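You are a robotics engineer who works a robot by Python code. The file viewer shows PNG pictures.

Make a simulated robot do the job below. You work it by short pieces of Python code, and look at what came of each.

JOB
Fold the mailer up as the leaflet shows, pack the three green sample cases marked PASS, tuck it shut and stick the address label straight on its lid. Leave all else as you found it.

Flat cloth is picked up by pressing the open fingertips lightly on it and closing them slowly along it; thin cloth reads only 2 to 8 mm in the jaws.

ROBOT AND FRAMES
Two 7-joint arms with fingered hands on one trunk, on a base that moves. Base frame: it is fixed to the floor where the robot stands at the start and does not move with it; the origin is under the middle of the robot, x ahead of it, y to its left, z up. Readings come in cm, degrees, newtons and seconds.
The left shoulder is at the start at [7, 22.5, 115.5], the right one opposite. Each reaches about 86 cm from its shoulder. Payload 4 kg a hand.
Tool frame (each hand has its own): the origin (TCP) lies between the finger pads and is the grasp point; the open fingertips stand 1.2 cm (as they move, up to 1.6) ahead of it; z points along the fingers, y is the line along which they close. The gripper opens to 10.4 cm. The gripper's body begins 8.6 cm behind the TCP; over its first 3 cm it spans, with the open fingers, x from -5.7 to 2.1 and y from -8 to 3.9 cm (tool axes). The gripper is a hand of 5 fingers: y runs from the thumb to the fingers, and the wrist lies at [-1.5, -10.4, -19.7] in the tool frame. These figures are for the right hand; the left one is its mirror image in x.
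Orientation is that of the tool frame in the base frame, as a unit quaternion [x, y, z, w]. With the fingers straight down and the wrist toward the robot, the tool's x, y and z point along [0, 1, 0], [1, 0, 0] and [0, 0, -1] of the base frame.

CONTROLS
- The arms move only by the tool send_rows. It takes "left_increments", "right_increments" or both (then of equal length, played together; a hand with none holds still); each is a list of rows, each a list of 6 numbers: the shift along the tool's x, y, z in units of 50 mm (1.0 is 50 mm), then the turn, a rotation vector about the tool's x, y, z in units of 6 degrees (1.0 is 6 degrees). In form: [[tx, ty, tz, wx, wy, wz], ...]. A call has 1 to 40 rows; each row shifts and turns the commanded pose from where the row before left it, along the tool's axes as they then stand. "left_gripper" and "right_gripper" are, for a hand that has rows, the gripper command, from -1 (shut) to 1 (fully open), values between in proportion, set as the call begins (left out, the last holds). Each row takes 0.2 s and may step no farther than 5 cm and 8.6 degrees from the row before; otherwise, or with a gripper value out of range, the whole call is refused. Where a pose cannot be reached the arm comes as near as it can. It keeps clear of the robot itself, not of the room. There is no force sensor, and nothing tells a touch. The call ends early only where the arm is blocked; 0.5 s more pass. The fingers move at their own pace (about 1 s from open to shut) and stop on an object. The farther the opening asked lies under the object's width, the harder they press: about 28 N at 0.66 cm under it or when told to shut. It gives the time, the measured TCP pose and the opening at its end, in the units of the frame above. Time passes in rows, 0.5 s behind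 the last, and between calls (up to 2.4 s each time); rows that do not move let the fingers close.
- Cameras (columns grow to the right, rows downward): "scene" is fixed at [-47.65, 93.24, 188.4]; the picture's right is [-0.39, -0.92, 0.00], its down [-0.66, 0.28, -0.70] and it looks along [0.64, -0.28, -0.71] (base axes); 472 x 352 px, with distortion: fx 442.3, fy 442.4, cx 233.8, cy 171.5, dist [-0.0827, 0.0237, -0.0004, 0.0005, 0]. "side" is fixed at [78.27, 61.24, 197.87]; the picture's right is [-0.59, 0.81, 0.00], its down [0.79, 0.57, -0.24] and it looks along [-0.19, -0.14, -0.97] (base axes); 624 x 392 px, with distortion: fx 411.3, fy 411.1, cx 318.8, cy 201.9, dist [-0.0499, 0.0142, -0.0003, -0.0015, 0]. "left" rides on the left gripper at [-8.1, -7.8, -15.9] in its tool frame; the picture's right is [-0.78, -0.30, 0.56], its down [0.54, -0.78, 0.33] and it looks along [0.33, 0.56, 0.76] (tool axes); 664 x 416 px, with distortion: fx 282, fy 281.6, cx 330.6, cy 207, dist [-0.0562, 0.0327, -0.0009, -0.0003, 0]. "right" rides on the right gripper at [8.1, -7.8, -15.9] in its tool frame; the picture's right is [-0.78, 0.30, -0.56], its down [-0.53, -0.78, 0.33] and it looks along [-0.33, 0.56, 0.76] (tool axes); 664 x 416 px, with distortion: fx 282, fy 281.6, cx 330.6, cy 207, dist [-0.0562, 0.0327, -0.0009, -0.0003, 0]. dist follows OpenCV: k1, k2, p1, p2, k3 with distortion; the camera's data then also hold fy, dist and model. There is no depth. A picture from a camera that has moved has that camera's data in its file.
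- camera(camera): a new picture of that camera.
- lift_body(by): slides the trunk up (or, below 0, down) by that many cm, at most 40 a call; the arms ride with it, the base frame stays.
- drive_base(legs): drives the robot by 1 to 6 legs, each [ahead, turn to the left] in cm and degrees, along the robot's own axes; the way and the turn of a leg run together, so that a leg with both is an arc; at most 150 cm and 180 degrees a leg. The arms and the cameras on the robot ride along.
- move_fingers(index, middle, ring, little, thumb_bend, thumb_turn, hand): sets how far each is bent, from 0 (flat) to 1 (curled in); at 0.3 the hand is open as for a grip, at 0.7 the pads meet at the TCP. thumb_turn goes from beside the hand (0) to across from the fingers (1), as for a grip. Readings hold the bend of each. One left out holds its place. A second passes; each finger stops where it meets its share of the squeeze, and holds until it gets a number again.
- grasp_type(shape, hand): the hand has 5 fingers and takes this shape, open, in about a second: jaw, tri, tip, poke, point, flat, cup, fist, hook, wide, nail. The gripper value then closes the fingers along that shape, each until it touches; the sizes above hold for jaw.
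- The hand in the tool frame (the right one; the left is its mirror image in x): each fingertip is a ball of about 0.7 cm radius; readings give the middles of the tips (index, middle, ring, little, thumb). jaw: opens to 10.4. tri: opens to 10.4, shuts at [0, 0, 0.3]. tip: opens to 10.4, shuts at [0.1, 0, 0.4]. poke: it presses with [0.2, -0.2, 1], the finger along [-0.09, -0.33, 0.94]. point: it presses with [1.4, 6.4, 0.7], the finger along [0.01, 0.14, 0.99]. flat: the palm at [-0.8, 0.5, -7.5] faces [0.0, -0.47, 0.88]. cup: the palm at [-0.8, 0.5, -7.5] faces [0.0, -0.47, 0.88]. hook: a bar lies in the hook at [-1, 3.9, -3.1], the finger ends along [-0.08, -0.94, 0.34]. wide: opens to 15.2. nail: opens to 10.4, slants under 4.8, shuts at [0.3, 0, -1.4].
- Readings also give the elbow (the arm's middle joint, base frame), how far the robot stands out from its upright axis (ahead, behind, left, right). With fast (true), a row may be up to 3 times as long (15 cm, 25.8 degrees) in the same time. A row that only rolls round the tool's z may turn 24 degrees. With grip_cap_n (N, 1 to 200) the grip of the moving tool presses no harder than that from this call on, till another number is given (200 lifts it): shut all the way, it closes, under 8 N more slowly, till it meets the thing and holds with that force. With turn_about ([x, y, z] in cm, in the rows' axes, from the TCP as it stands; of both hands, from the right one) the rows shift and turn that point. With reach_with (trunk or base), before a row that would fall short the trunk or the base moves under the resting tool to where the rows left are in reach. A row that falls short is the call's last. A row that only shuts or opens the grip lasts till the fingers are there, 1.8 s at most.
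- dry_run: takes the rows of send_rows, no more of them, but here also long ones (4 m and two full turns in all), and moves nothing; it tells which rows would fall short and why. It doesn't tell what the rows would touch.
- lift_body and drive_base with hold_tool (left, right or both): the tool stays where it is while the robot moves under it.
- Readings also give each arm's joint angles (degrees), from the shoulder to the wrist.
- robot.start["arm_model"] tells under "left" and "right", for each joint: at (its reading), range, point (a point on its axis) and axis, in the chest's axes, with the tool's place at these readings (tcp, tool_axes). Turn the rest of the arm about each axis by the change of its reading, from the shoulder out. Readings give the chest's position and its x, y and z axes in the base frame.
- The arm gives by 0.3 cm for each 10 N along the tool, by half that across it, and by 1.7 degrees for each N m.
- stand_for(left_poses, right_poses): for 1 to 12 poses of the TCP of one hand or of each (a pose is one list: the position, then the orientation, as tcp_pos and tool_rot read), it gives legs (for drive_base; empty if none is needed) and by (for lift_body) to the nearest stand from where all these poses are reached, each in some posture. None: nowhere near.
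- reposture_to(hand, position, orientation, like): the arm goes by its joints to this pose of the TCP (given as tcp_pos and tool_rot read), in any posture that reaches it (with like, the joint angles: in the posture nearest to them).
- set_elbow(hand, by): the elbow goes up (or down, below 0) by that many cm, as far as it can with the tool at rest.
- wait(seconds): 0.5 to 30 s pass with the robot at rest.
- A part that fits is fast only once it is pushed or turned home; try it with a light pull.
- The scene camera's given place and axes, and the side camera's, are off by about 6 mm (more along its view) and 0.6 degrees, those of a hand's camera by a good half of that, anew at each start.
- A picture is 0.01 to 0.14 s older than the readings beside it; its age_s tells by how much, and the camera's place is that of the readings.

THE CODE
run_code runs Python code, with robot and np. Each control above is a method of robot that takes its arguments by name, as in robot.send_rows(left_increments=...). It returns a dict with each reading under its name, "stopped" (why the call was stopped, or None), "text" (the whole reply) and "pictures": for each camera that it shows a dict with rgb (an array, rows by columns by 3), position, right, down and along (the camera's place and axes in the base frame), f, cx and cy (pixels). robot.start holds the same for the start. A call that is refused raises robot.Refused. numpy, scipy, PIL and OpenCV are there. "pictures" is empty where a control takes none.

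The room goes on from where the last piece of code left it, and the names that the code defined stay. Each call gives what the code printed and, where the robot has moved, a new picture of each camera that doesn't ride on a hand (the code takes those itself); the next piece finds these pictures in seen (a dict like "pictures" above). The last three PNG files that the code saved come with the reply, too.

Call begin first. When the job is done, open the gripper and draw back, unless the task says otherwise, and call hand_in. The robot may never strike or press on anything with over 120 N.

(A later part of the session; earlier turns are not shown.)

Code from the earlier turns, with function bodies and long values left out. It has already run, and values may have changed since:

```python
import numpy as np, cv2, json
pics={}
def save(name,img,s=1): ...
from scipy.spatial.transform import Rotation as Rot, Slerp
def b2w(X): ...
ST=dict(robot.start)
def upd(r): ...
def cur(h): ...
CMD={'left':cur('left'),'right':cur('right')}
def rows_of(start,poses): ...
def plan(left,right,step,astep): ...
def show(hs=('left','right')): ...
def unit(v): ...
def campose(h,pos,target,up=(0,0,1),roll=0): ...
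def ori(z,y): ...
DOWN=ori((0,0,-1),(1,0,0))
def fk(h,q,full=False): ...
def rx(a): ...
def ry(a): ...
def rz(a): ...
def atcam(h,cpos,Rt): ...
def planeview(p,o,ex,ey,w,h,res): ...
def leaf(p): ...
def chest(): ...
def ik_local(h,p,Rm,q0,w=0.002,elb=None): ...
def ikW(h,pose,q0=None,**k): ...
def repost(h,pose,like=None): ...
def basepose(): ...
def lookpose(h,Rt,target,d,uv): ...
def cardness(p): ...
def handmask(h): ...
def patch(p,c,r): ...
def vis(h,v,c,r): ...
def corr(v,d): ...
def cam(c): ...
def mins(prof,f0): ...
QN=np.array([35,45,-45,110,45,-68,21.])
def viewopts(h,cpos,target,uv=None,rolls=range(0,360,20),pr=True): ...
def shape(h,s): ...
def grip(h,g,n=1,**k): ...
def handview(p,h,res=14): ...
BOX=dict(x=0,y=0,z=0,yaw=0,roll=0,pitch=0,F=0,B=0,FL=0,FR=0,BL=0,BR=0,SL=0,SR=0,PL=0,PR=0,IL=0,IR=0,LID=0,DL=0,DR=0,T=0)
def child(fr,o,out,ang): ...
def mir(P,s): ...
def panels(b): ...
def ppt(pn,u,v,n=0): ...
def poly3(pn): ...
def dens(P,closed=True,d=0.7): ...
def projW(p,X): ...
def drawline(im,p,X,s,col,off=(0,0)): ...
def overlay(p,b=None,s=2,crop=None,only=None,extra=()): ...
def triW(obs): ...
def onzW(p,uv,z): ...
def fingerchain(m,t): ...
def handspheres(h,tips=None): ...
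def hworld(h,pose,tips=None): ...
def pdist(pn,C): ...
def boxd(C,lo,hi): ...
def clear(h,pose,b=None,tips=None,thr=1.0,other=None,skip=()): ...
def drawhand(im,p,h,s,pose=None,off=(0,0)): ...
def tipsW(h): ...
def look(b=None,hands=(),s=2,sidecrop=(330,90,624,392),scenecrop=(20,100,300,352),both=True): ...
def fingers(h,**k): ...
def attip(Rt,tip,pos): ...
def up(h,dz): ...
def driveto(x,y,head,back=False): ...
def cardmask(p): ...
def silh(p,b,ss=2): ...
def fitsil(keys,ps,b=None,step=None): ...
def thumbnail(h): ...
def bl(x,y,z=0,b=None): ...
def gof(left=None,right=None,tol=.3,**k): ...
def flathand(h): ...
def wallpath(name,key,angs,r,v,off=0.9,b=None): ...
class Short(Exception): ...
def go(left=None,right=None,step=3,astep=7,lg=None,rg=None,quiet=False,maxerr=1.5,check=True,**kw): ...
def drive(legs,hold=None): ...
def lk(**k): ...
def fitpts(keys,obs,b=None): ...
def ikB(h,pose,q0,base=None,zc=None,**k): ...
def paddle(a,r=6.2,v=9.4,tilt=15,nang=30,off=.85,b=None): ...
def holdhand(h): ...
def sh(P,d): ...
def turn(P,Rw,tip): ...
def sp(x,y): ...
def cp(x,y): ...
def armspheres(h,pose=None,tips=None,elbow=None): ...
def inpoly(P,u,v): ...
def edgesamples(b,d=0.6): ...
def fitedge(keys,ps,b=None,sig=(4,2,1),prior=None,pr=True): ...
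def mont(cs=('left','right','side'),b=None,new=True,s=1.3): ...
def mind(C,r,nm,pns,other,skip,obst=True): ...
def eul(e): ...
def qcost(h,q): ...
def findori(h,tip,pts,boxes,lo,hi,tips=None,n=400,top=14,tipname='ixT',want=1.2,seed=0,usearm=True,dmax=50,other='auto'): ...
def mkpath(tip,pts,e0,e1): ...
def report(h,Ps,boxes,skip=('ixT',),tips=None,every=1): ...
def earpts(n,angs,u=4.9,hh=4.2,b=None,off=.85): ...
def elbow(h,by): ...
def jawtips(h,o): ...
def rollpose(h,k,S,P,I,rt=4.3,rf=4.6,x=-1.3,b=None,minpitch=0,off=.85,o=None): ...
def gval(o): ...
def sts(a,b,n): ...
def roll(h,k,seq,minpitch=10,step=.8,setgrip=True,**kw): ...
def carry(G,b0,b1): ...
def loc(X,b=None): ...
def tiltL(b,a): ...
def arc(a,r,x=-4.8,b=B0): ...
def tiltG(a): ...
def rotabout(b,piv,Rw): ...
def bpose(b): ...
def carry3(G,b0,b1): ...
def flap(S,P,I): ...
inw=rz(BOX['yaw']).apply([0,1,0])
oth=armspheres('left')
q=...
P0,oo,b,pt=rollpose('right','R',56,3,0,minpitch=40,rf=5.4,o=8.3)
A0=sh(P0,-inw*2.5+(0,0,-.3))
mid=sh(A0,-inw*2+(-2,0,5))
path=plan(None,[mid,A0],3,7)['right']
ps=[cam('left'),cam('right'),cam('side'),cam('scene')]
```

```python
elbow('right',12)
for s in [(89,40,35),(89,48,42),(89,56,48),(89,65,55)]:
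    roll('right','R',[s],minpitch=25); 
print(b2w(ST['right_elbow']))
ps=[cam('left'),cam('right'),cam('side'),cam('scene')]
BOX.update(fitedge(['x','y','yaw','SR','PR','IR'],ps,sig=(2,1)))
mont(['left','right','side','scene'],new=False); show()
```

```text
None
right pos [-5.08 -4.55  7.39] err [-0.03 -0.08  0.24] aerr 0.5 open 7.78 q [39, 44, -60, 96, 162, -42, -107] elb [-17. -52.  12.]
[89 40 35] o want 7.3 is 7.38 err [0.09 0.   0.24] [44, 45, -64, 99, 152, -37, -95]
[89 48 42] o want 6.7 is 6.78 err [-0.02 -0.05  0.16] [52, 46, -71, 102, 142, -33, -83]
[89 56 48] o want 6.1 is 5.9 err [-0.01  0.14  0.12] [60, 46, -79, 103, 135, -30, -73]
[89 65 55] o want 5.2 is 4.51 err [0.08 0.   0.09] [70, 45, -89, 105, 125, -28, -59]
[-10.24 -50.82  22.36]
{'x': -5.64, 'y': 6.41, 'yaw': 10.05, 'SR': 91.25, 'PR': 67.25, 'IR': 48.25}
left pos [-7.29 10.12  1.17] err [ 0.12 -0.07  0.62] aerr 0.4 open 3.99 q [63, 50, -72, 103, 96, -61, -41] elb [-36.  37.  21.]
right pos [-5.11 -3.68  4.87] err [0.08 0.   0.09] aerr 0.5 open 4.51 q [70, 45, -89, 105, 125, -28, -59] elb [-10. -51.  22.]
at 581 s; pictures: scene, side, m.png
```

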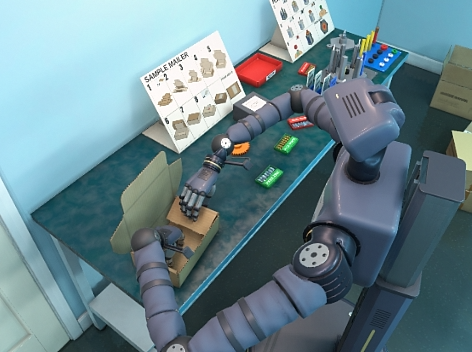

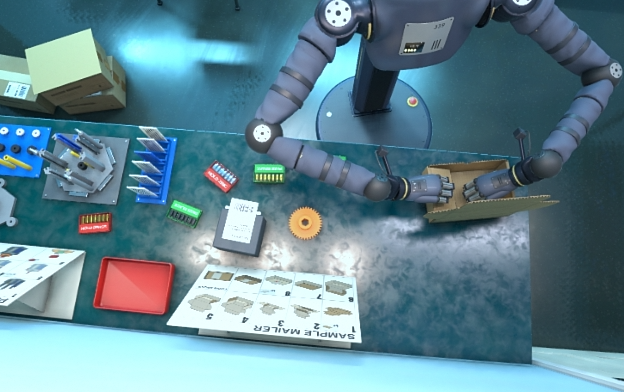

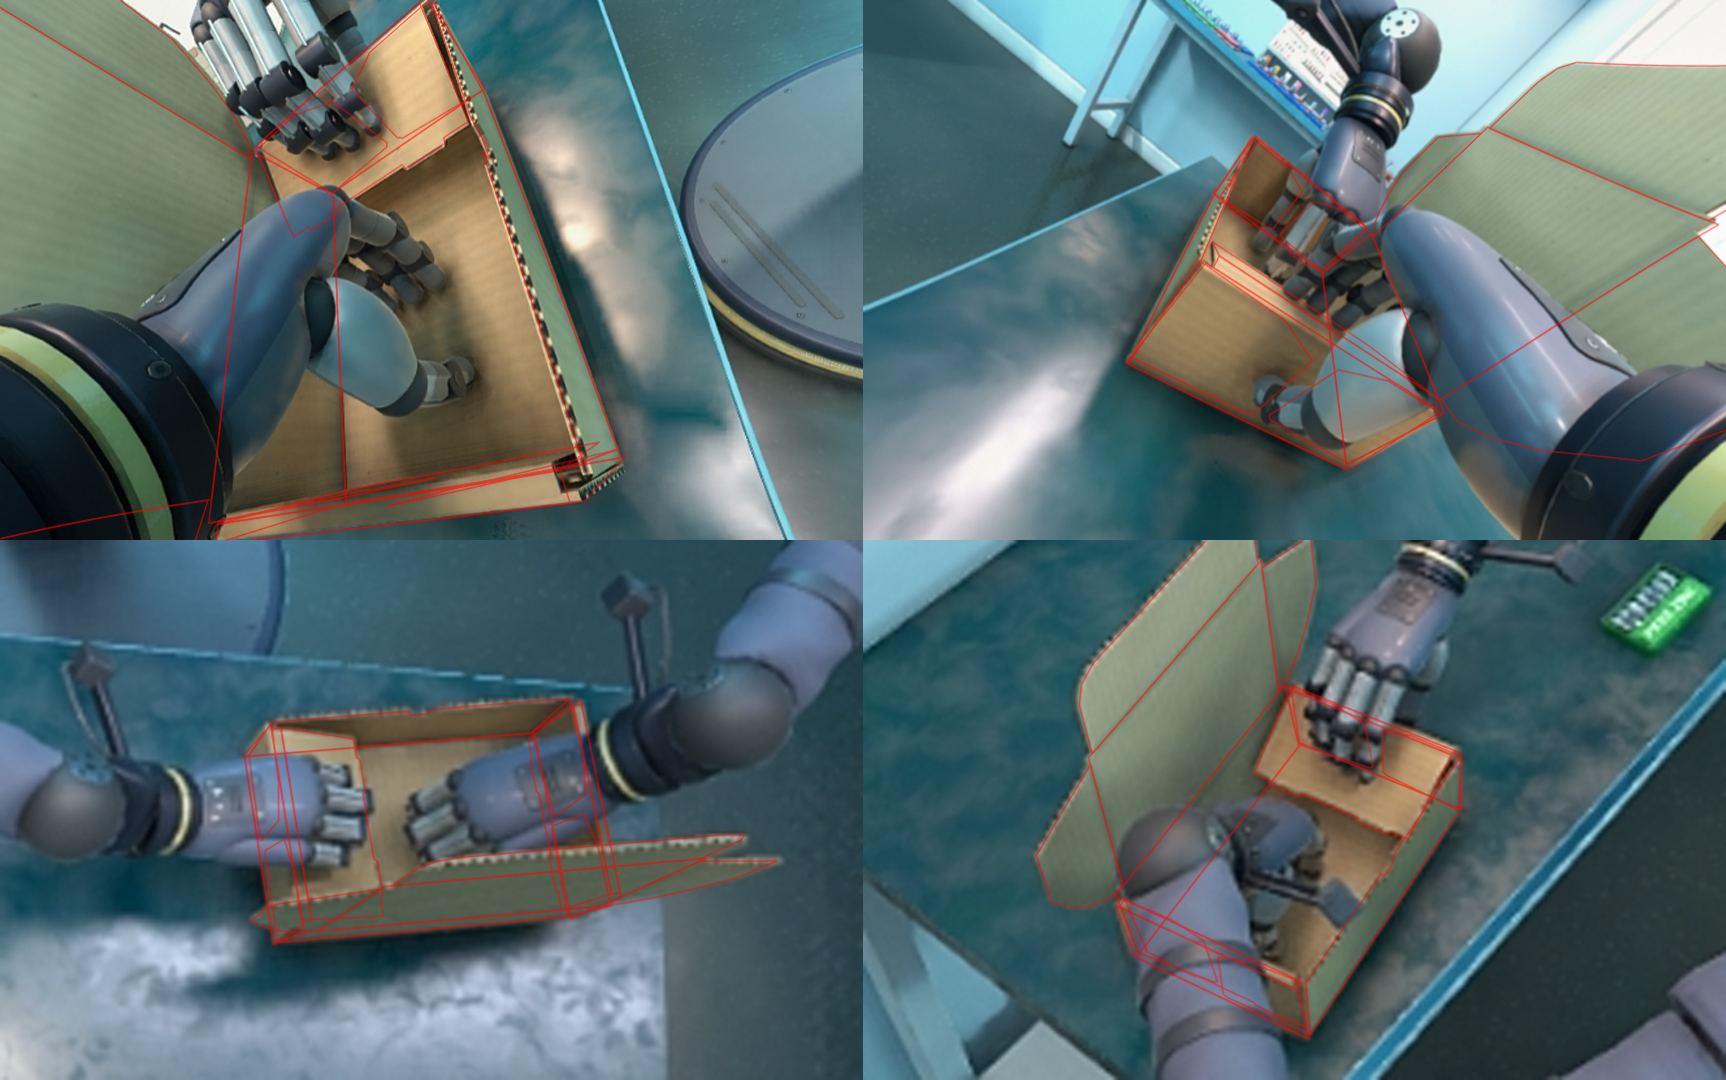

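```python
for s in [(89,73,62),(89,79,67),(89,84,72),(89,88,78)]:
    roll('right','R',[s],minpitch=25); 
for s,dz in [((89,89,84),.3),((89.5,90,90),.6)]:
    P,oo,b,pt=rollpose('right','R',*s); go(right=sh(P,(0,0,dz)),step=.6,astep=4,rg=gval(oo),quiet=True); BOX.update(SR=s[0],PR=s[1],IR=s[2])
    print(s,oo,ST['right_opening'],cur('right')[0]-CMD['right'][0])
grip('right',-1,3); print(ST['right_opening'],loc(tipsW('right')).round(2))
ps=[cam('left'),cam('right'),cam('side'),cam('scene')]
BOX.update(fitedge(['x','y','yaw','SR','PR','IR'],ps,sig=(1.5,1)))
mont(['left','right','side','scene'],new=False); show()
```

```text
[89 73 62] o want 4.2 is 3.92 err [ 0.03 -0.04  0.28] [79, 42, -97, 105, 117, -29, -46]
[89 79 67] o want 3.5 is 3.47 err [-0.05 -0.13  0.33] [85, 40, -102, 105, 111, -31, -37]
[89 84 72] o want 2.8 is 2.72 err [ 0.12 -0.3   0.05] [90, 37, -106, 105, 108, -33, -31]
[89 88 78] o want 2.0 is 2.23 err [-0.01 -0.1   0.45] [94, 34, -108, 104, 106, -36, -26]
(89, 89, 84) 1.5079630436631162 1.86 [-0.08  0.19  0.33]
(89.5, 90, 90) 0.9685241438214229 1.71 [-0.22  0.41  0.19]
1.71 [[ -2.03  -9.21   3.37]
 [ -0.34  -9.1    3.44]
 [  1.24  -9.1    3.67]
 [  2.84  -9.16   4.97]
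 [ -1.45 -12.07   3.78]]
{'x': -5.64, 'y': 6.2, 'yaw': 10.05, 'SR': 90.62, 'PR': 88.31, 'IR': 96.19}
left pos [-7.23  9.99  1.04] err [ 0.17 -0.2   0.49] aerr 0.3 open 4.05 q [63, 50, -72, 103, 96, -61, -40] elb [-36.  37.  21.]
right pos [-5.18 -4.47  3.91] err [-0.21  0.34  0.19] aerr 0.9 open 1.71 q [99, 29, -112, 103, 105, -41, -20] elb [ -6. -42.  35.]
at 588 s; pictures: scene, side, m.png
```

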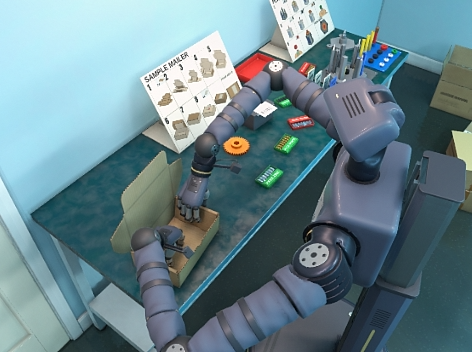

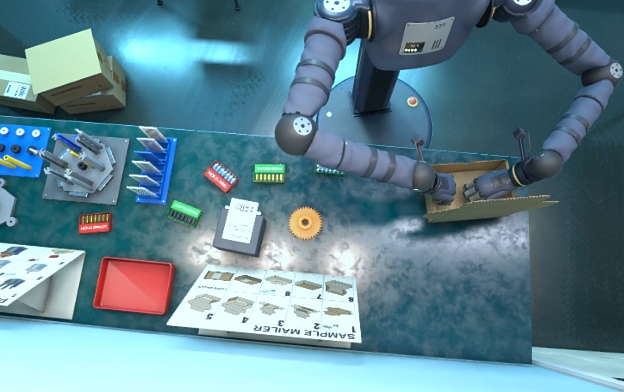

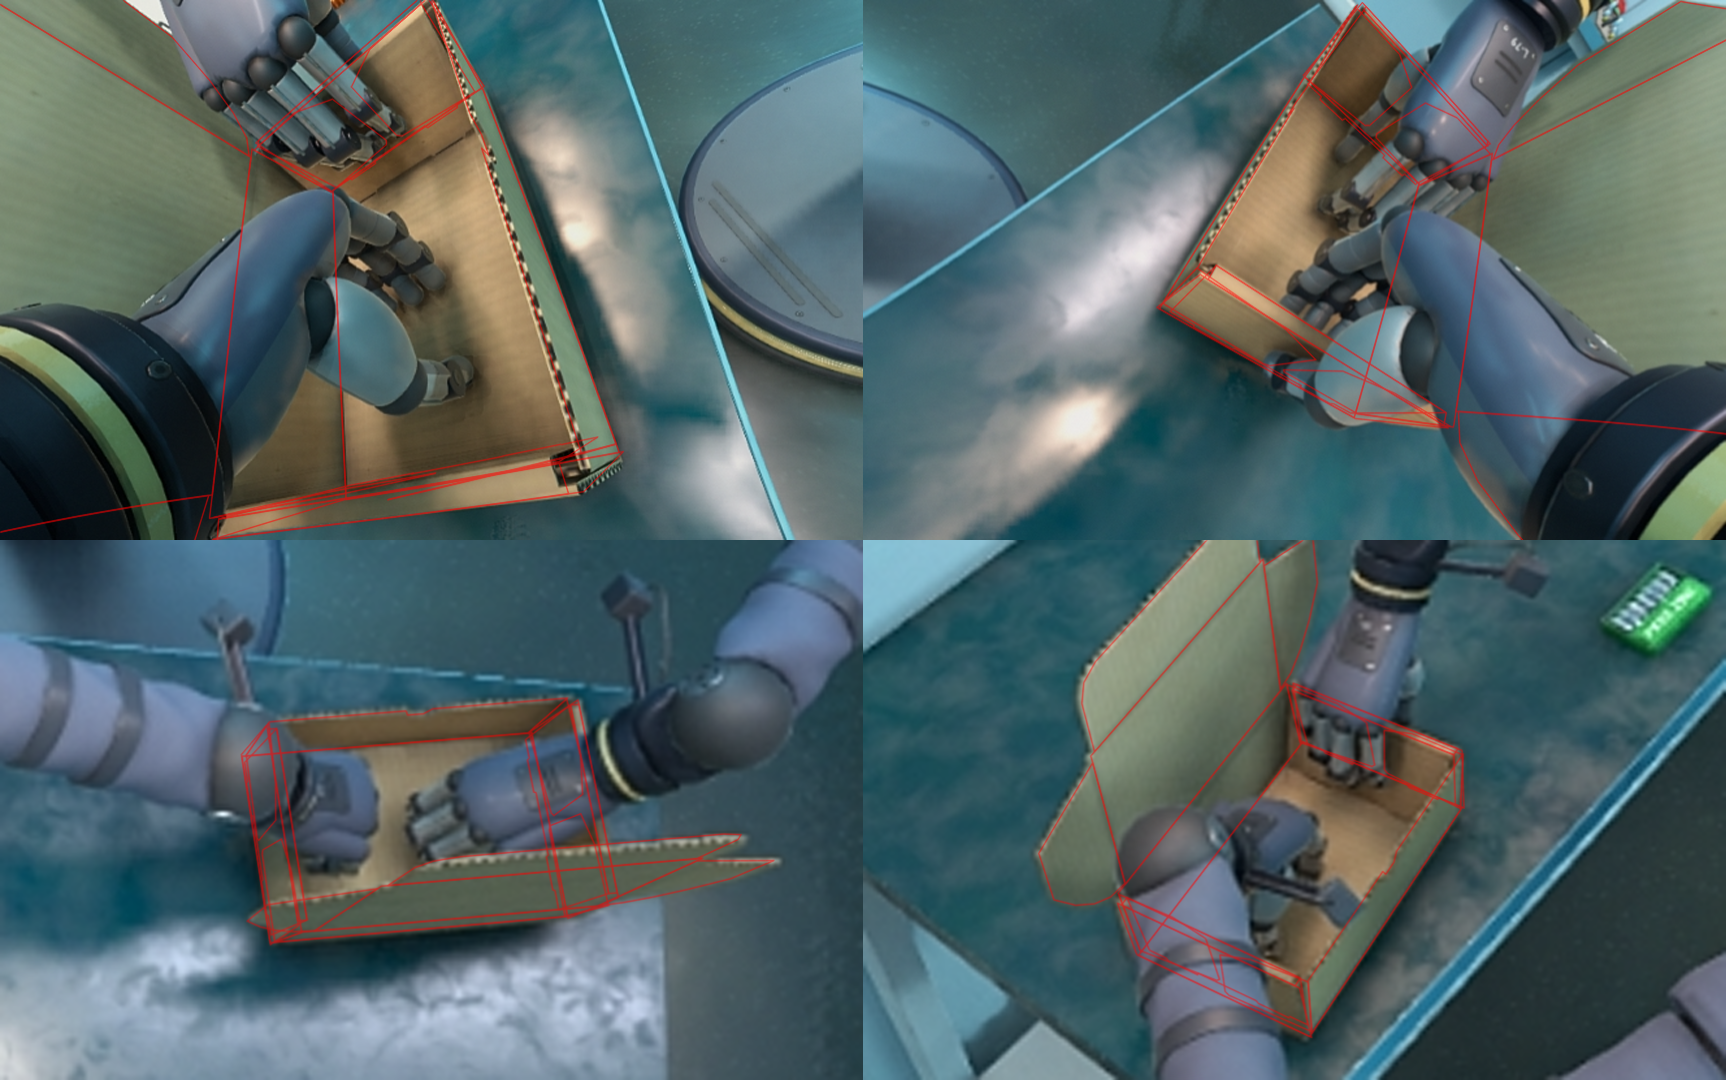

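```python
tot=0
for i in range(7):
    go(right=up('right',.22),quiet=True); tot+=.22
    print(round(tot,2),ST['right_opening'],(cur('right')[0]-CMD['right'][0]).round(2),(cur('left')[0]-CMD['left'][0]).round(2),loc(tipsW('right'))[[0,1,4]].round(2).tolist())
    if ST['right_opening']<.9: break
mont(['left','right'])
```

```text
0.22 1.68 [-0.12  0.39 -0.02] [ 0.18 -0.22  0.5 ] [[-1.9, -8.97, 3.38], [-0.21, -8.86, 3.44], [-1.32, -11.83, 3.79]]
0.44 1.69 [-0.04  0.1  -0.12] [ 0.18 -0.19  0.61] [[-1.87, -9.27, 3.49], [-0.18, -9.16, 3.56], [-1.29, -12.13, 3.91]]
0.66 1.69 [ 0.    0.12 -0.07] [ 0.14 -0.17  0.62] [[-1.83, -9.25, 3.76], [-0.14, -9.15, 3.83], [-1.36, -12.15, 4.21]]
0.88 1.66 [-0.09  0.19 -0.17] [ 0.09 -0.34  0.79] [[-1.91, -9.18, 3.87], [-0.22, -9.07, 3.94], [-1.29, -12.04, 4.38]]
1.1 1.62 [-0.02  0.25 -0.28] [ 0.11 -0.44  0.83] [[-1.83, -9.12, 3.98], [-0.14, -9.01, 4.05], [-1.21, -11.98, 4.49]]
1.32 1.6 [-0.09  0.06 -0.16] [ 0.12 -0.48  0.87] [[-1.93, -9.3, 4.32], [-0.35, -9.23, 4.39], [-1.39, -12.04, 4.82]]
1.54 1.58 [ 0.01  0.22 -0.34] [ 0.18 -0.41  0.93] [[-1.79, -9.28, 4.28], [-0.22, -9.1, 4.43], [-1.26, -11.9, 4.86]]
at 593 s; pictures: scene, side, m.png
```

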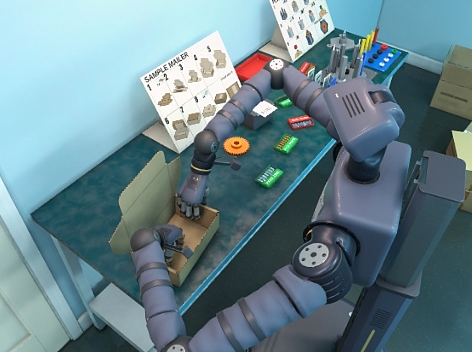

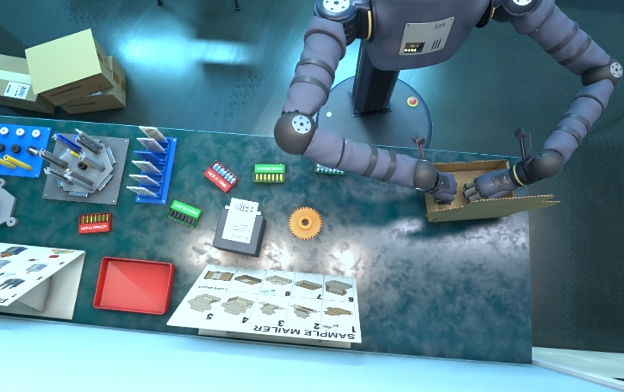

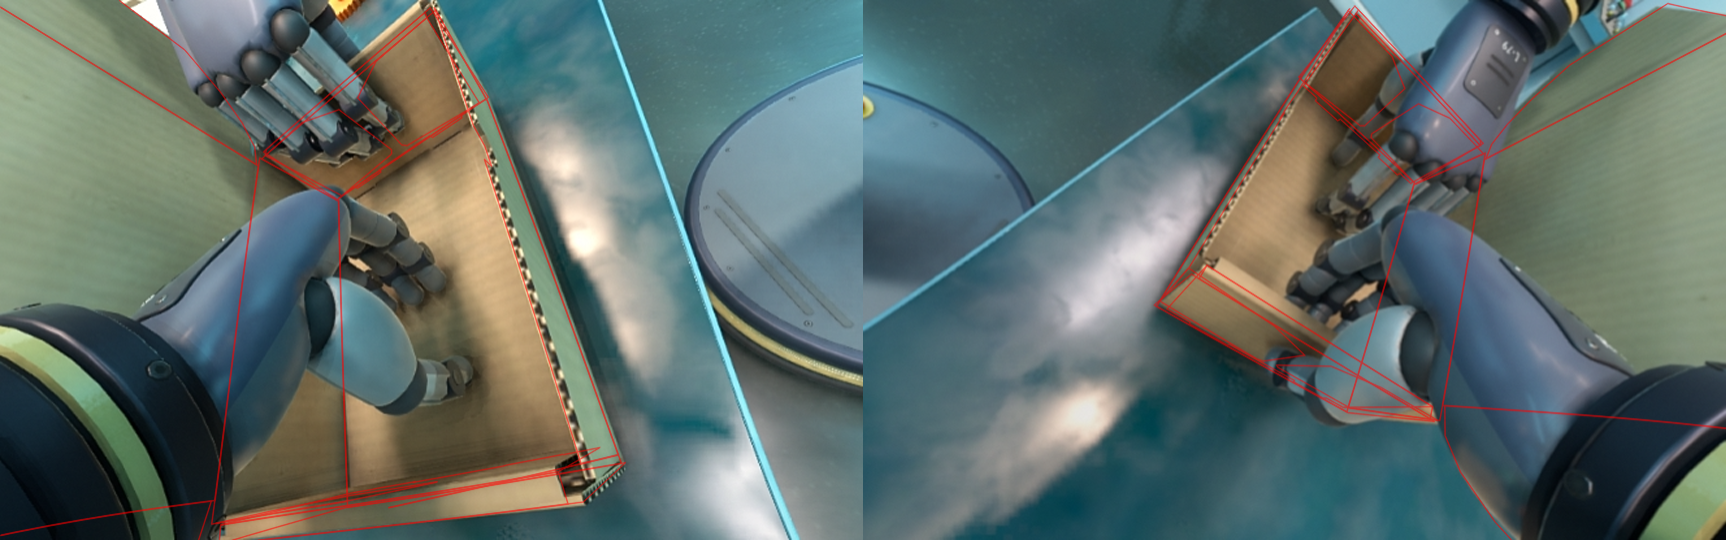

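```python
ps=[pics['left'],pics['right']]
b=dict(BOX,PR=88,IR=78,SR=90,roll=-1.5,z=.3); b.update(fitedge(['x','y','z','yaw','roll','pitch','SR','PR','IR','F'],ps,b,sig=(1.5,1)))
A=overlay(pics['left'],None,5,(190,0,390,170)); A2=overlay(pics['left'],b,5,(190,0,390,170),only=('IR','PR','SR','base'))
C=overlay(pics['right'],None,5,(210,160,410,330)); C2=overlay(pics['right'],b,5,(210,160,410,330),only=('IR','PR','SR','F'))
save('z.png',np.vstack([np.hstack([A,A2]),np.hstack([C,C2])]))
```

```text
{'x': -5.64, 'y': 5.98, 'z': 0.3, 'yaw': 10.05, 'roll': -2.2, 'pitch': 0.1, 'SR': 91.12, 'PR': 86.69, 'IR': 78.0, 'F': 87.12}
at 593 s; pictures: z.png
```

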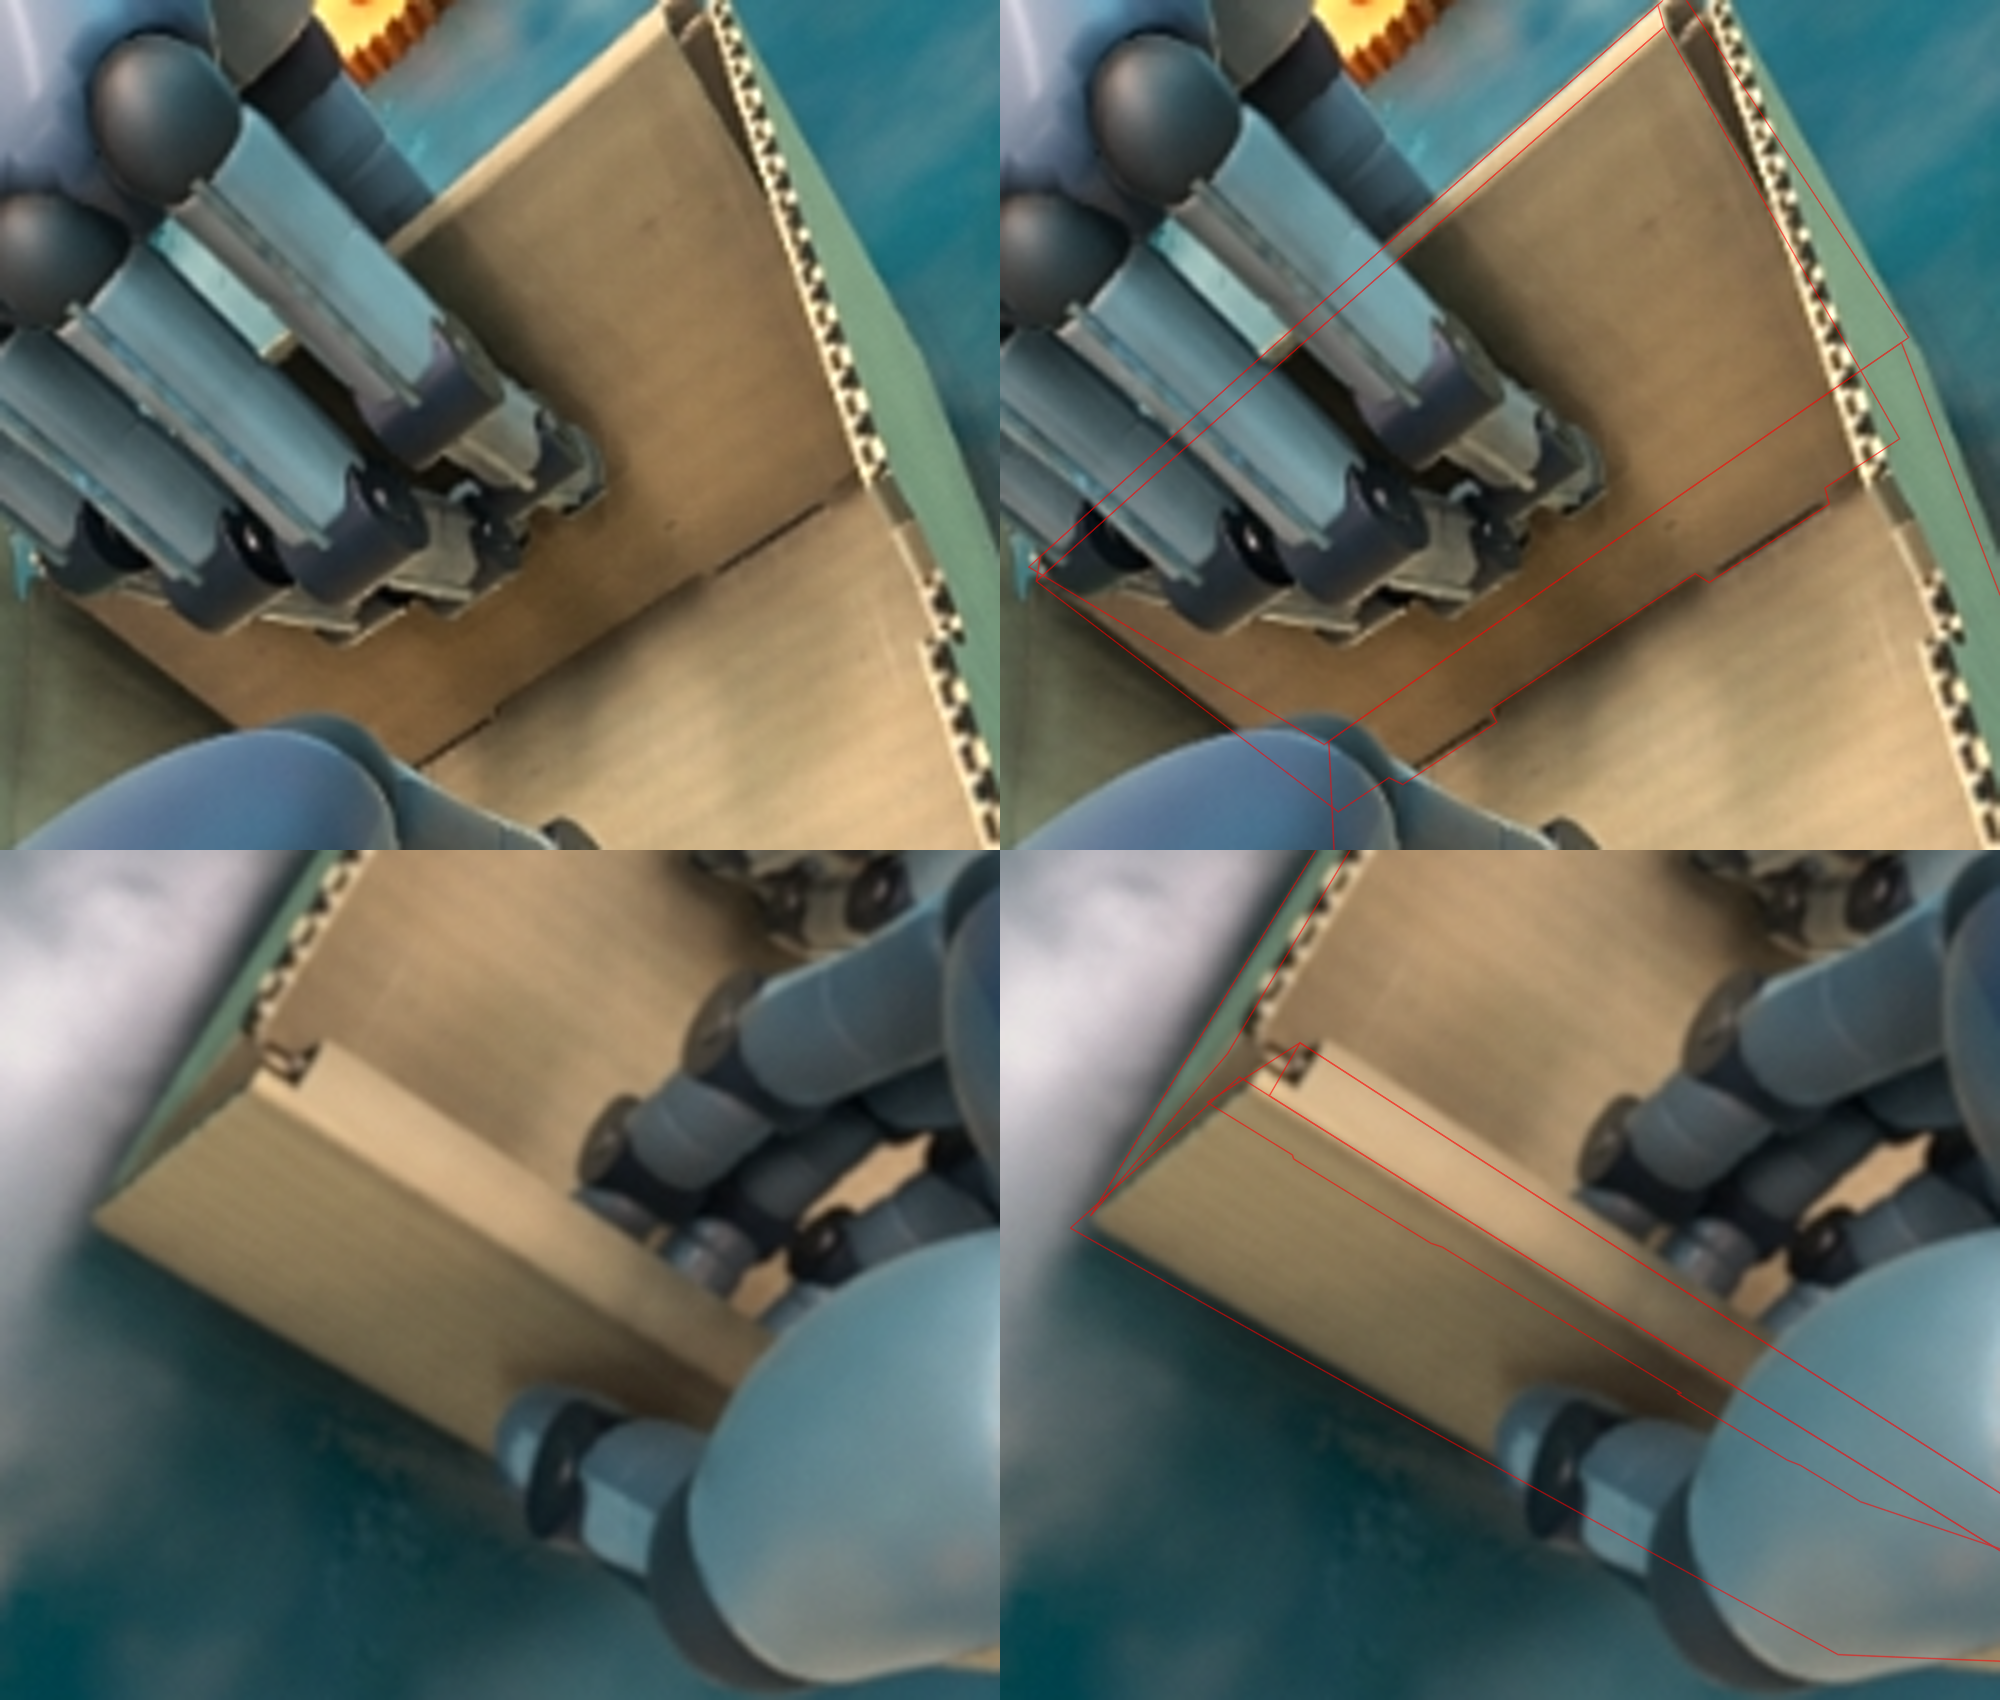

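```python
ex=rz(BOX['yaw']).apply([1,0,0]); tot=0
tp=np.array(ST['right_fingertips']); mid=(tp[0]+tp[4])/2
go(right=up('right',-.4),quiet=True)
for i in range(5):
    go(right=turn(CMD['right'],Rot.from_rotvec(ex*np.radians(4)),mid),astep=2,quiet=True); tot+=4
    print(tot,ST['right_opening'],(cur('right')[0]-CMD['right'][0]).round(2),(cur('left')[0]-CMD['left'][0]).round(2),loc(tipsW('right'))[[0,1,4]].round(2).tolist())
    if ST['right_opening']<.9: break
mont(['left','right'])
```

```text
4 1.0 [ 0.09 -0.13 -0.21] [ 0.14 -0.47  0.72] [[-2.02, -10.04, 4.3], [-0.19, -9.95, 4.22], [-1.22, -11.81, 4.57]]
8 0.72 [ 0.01  0.08 -0.11] [ 0.13 -0.45  0.7 ] [[-2.22, -9.99, 4.28], [-0.07, -9.82, 4.48], [-1.31, -11.71, 4.49]]
at 595 s; pictures: scene, side, m.png
```

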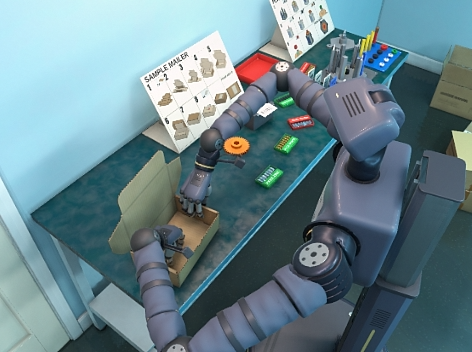

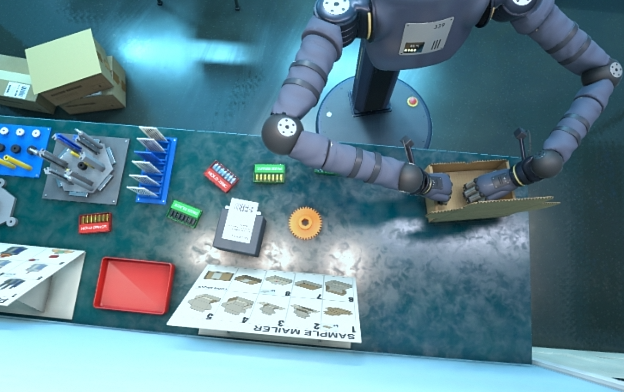

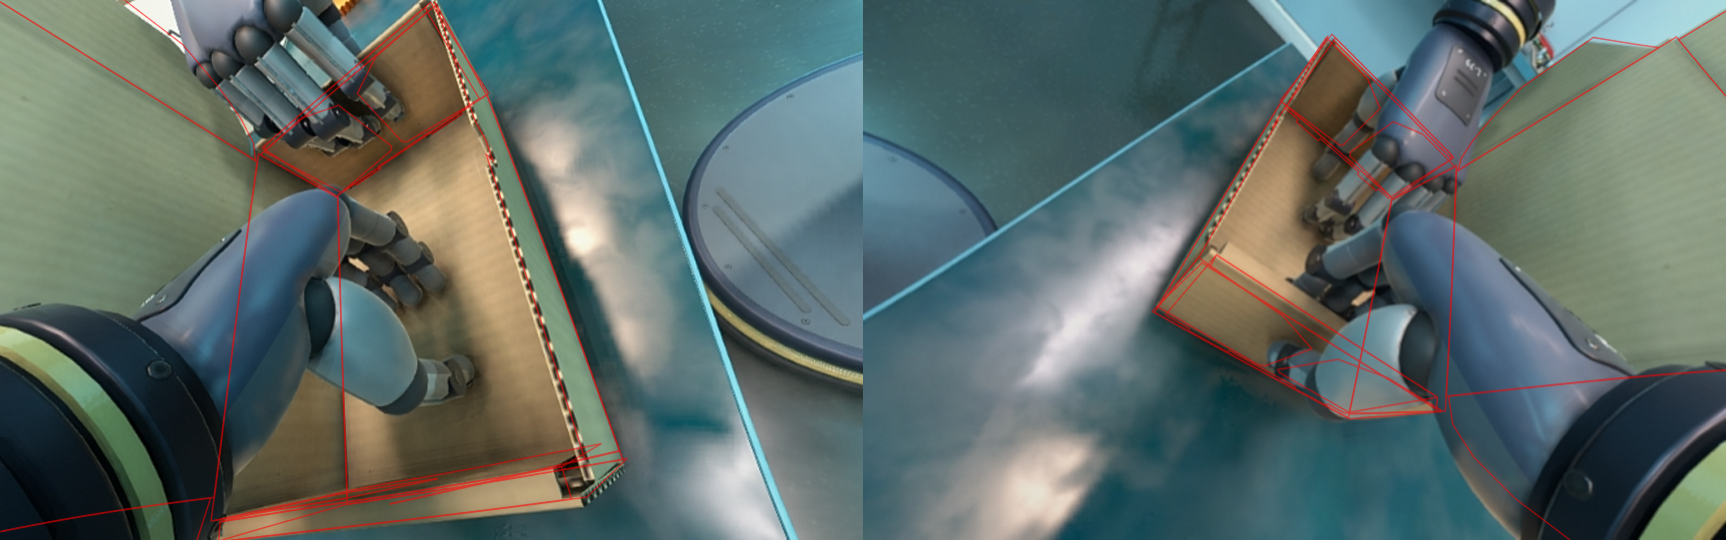

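```python
go(right=sh(turn(CMD['right'],Rot.from_rotvec(-ex*np.radians(8)),mid),(0,0,-.7)),astep=2,step=.3,quiet=True)
print(ST['right_opening'],(cur('right')[0]-CMD['right'][0]).round(2))
go(right=up('right',-.6),step=.3,quiet=True); print(ST['right_opening'],(cur('right')[0]-CMD['right'][0]).round(2))
p1=cam('left')
grip('right',gval(4.5),5)
go(right=up('right',7),step=1.2)
p2=cam('left'); 
save('z.png',np.hstack([overlay(p1,None,4,(170,0,400,190)),overlay(p2,None,4,(170,0,400,190))]))
BOX.update(SR=90,PR=90,IR=90,FR=90,BR=90); mont(['left','right'])
```

```text
0.64 [ 0.11 -0.15 -0.03]
0.7 [0.03 0.06 0.55]
right pos [-5.12 -4.88 10.61] err [-0.15 -0.07  0.05] aerr 0.3 open 4.45 q [104, 30, -107, 104, 110, -49, -19] elb [ -7. -43.  37.]
at 602 s; pictures: scene, side, z.png, m.png
```

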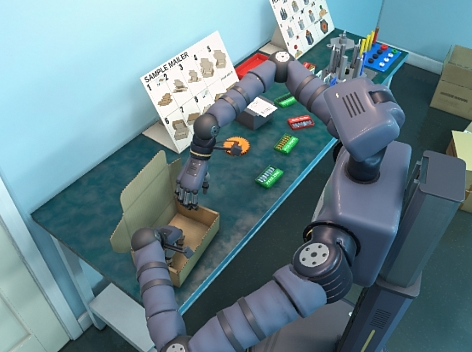

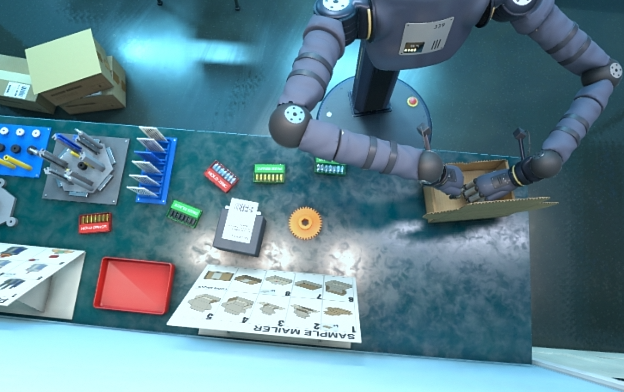

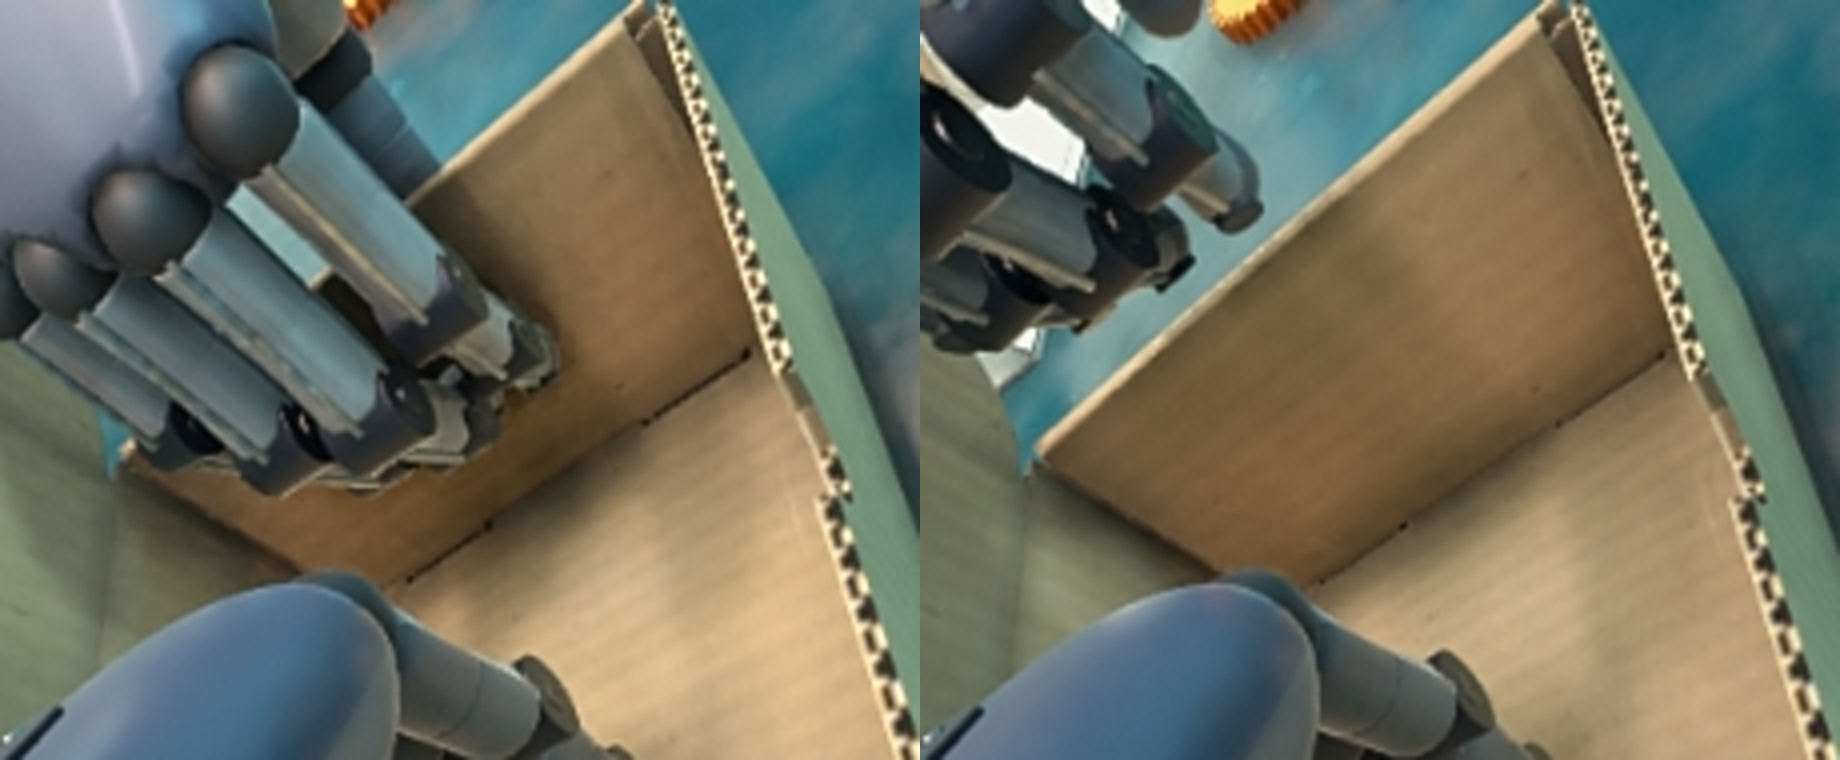

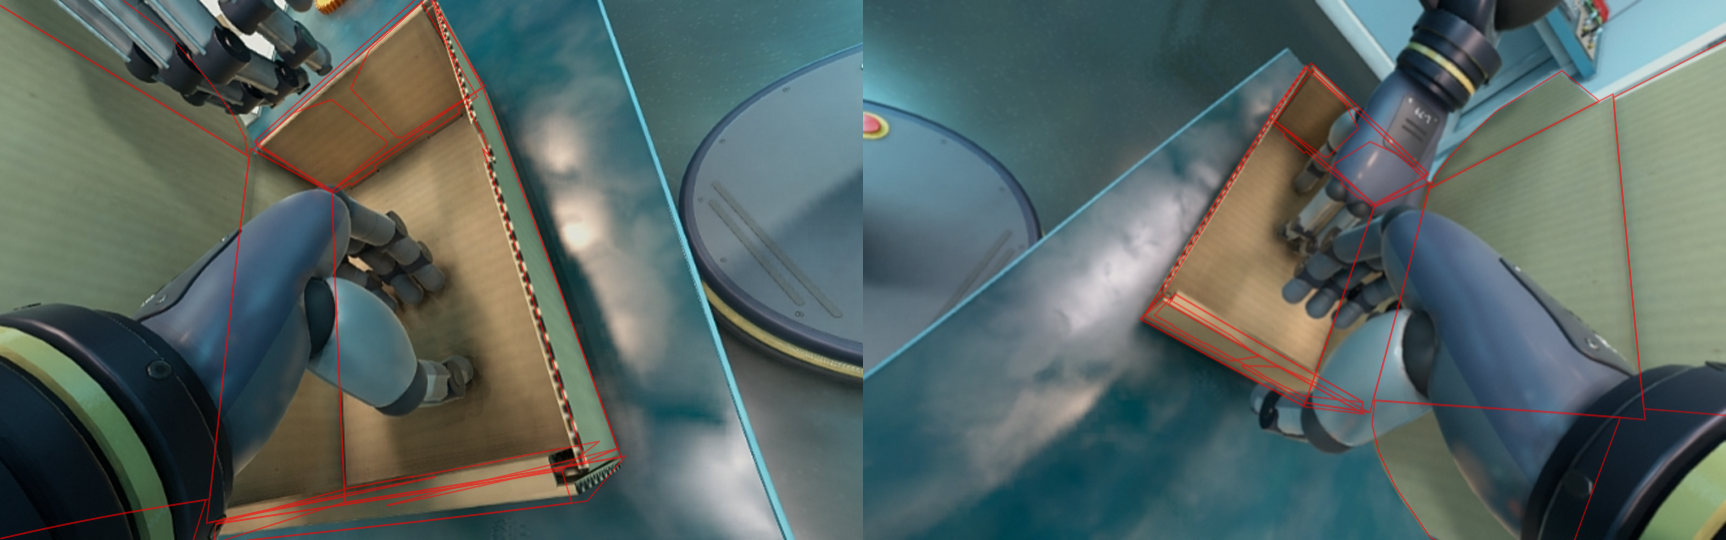

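```python
go(left=up('left',12),step=1.5,quiet=True)
gof(left=(np.array([-16,14,24.]),rz(-35)*DOWN),right=[up('right',8),(np.array([-6,-20,24.]),rz(70)*DOWN),(np.array([-4,-42,22.]),rz(30)*DOWN)])
pa=cam('right'); save('r.png',overlay(pa,None,2))
ps=[cam('left'),cam('side'),cam('scene')]
BOX.update(fitedge(['x','y','yaw','SR','SL','F','B','LID'],ps,sig=(1.5,1)))
```

```text
left pos [-15.98  13.77  23.93] err [ 0.02 -0.23 -0.07] aerr 0.2 open 3.98 q [88, 69, -59, 128, 100, -77, 13] elb [-44.  41.  31.]
right pos [ -4.08 -42.07  22.26] err [-0.08 -0.07  0.26] aerr 0.3 open 4.47 q [132, 100, -103, 129, 93, -81, 16] elb [-32. -68.  28.]
{'x': -5.56, 'y': 6.2, 'yaw': 9.6, 'SR': 91.12, 'SL': 87.0, 'F': 85.81, 'B': 84.64, 'LID': 4.31}
at 609 s; pictures: scene, side, r.png
```

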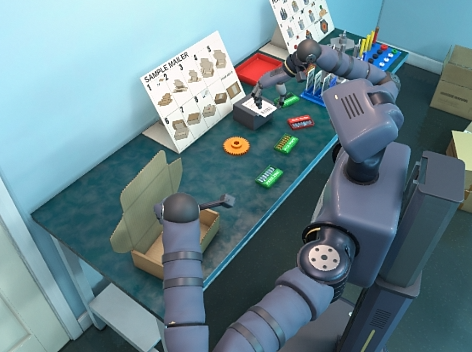

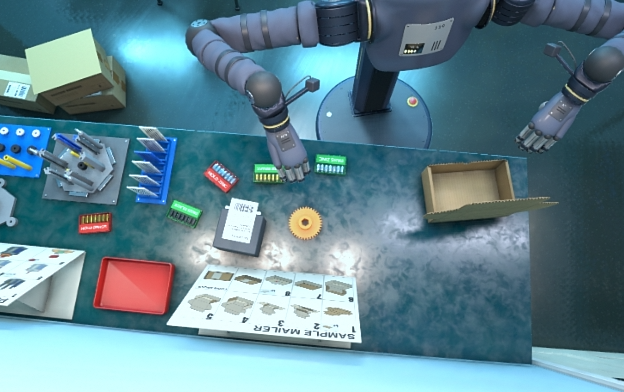

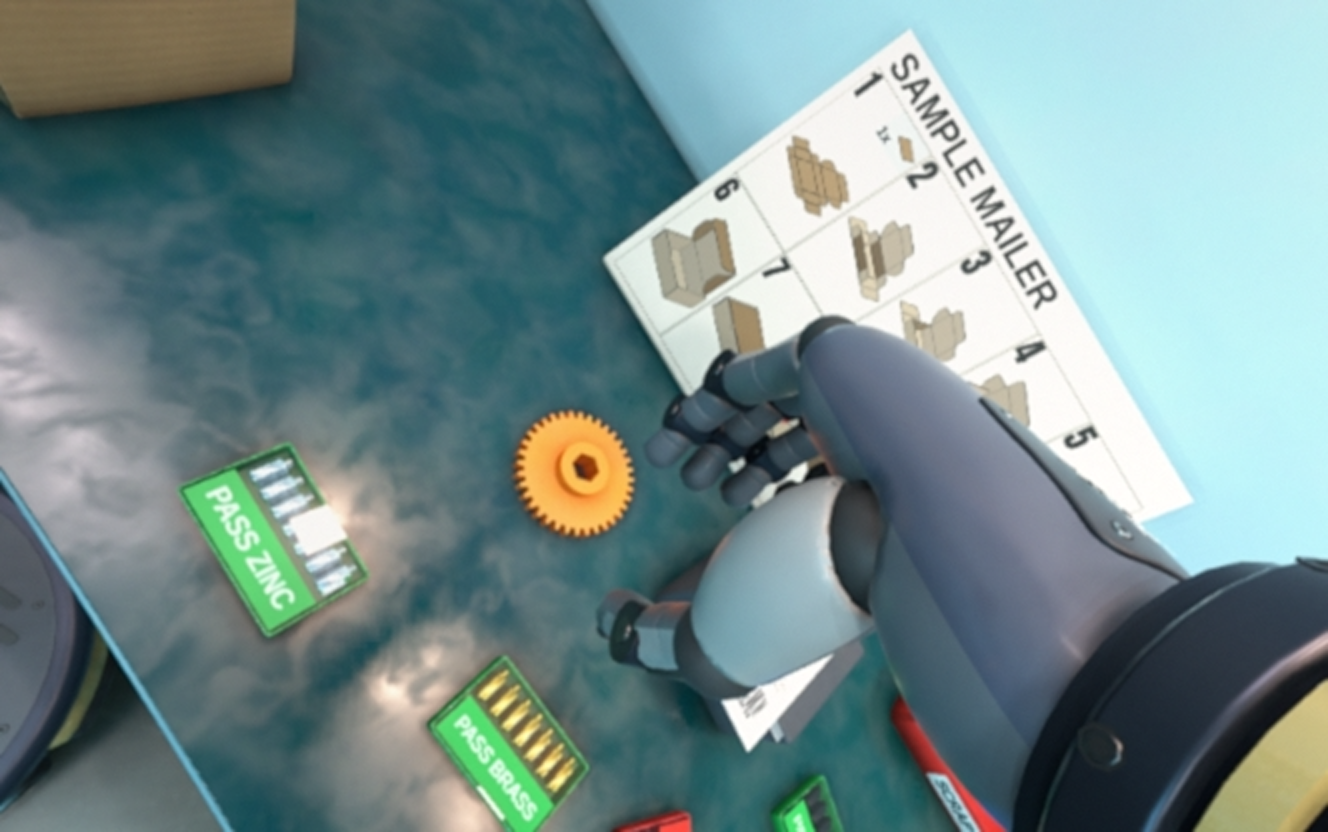

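```python
P=(np.array([-2,-58,26.]),rz(15)*DOWN); q,e=ikW('right',P,q0=[35,60,-40,110,70,-75,10]); print(q.round(),e)
go(right=up('right',6),quiet=True)
repost('right',sh(P,(0,0,3)),like=q)
gof(right=P); pb=cam('right')
gof(right=(np.array([8,-78,26.]),rz(0)*DOWN)); pc=cam('right')
save('r.png',np.vstack([overlay(pb,None,2),overlay(pc,None,2)]))
```

```text
[ 69. 114. -49. 109. 105. -70.  -0.] 0.0011009650864489161
right pos [ -1.95 -58.08  28.98] err [0. 0. 0.] aerr 0.0 open 4.47 q [66, 112, -42, 106, 106, -75, 0] elb [-40. -68.  37.]
right pos [ -2.01 -58.05  26.05] err [-0.01 -0.05  0.05] aerr 0.0 open 4.47 q [67, 114, -48, 109, 106, -69, 0] elb [-41. -68.  36.]
right pos [  7.96 -77.91  26.04] err [-0.04  0.09  0.04] aerr 0.4 open 4.47 q [67, 85, -26, 54, 77, -87, -22] elb [-26. -66.  31.]
at 616 s; pictures: scene, side, r.png
```

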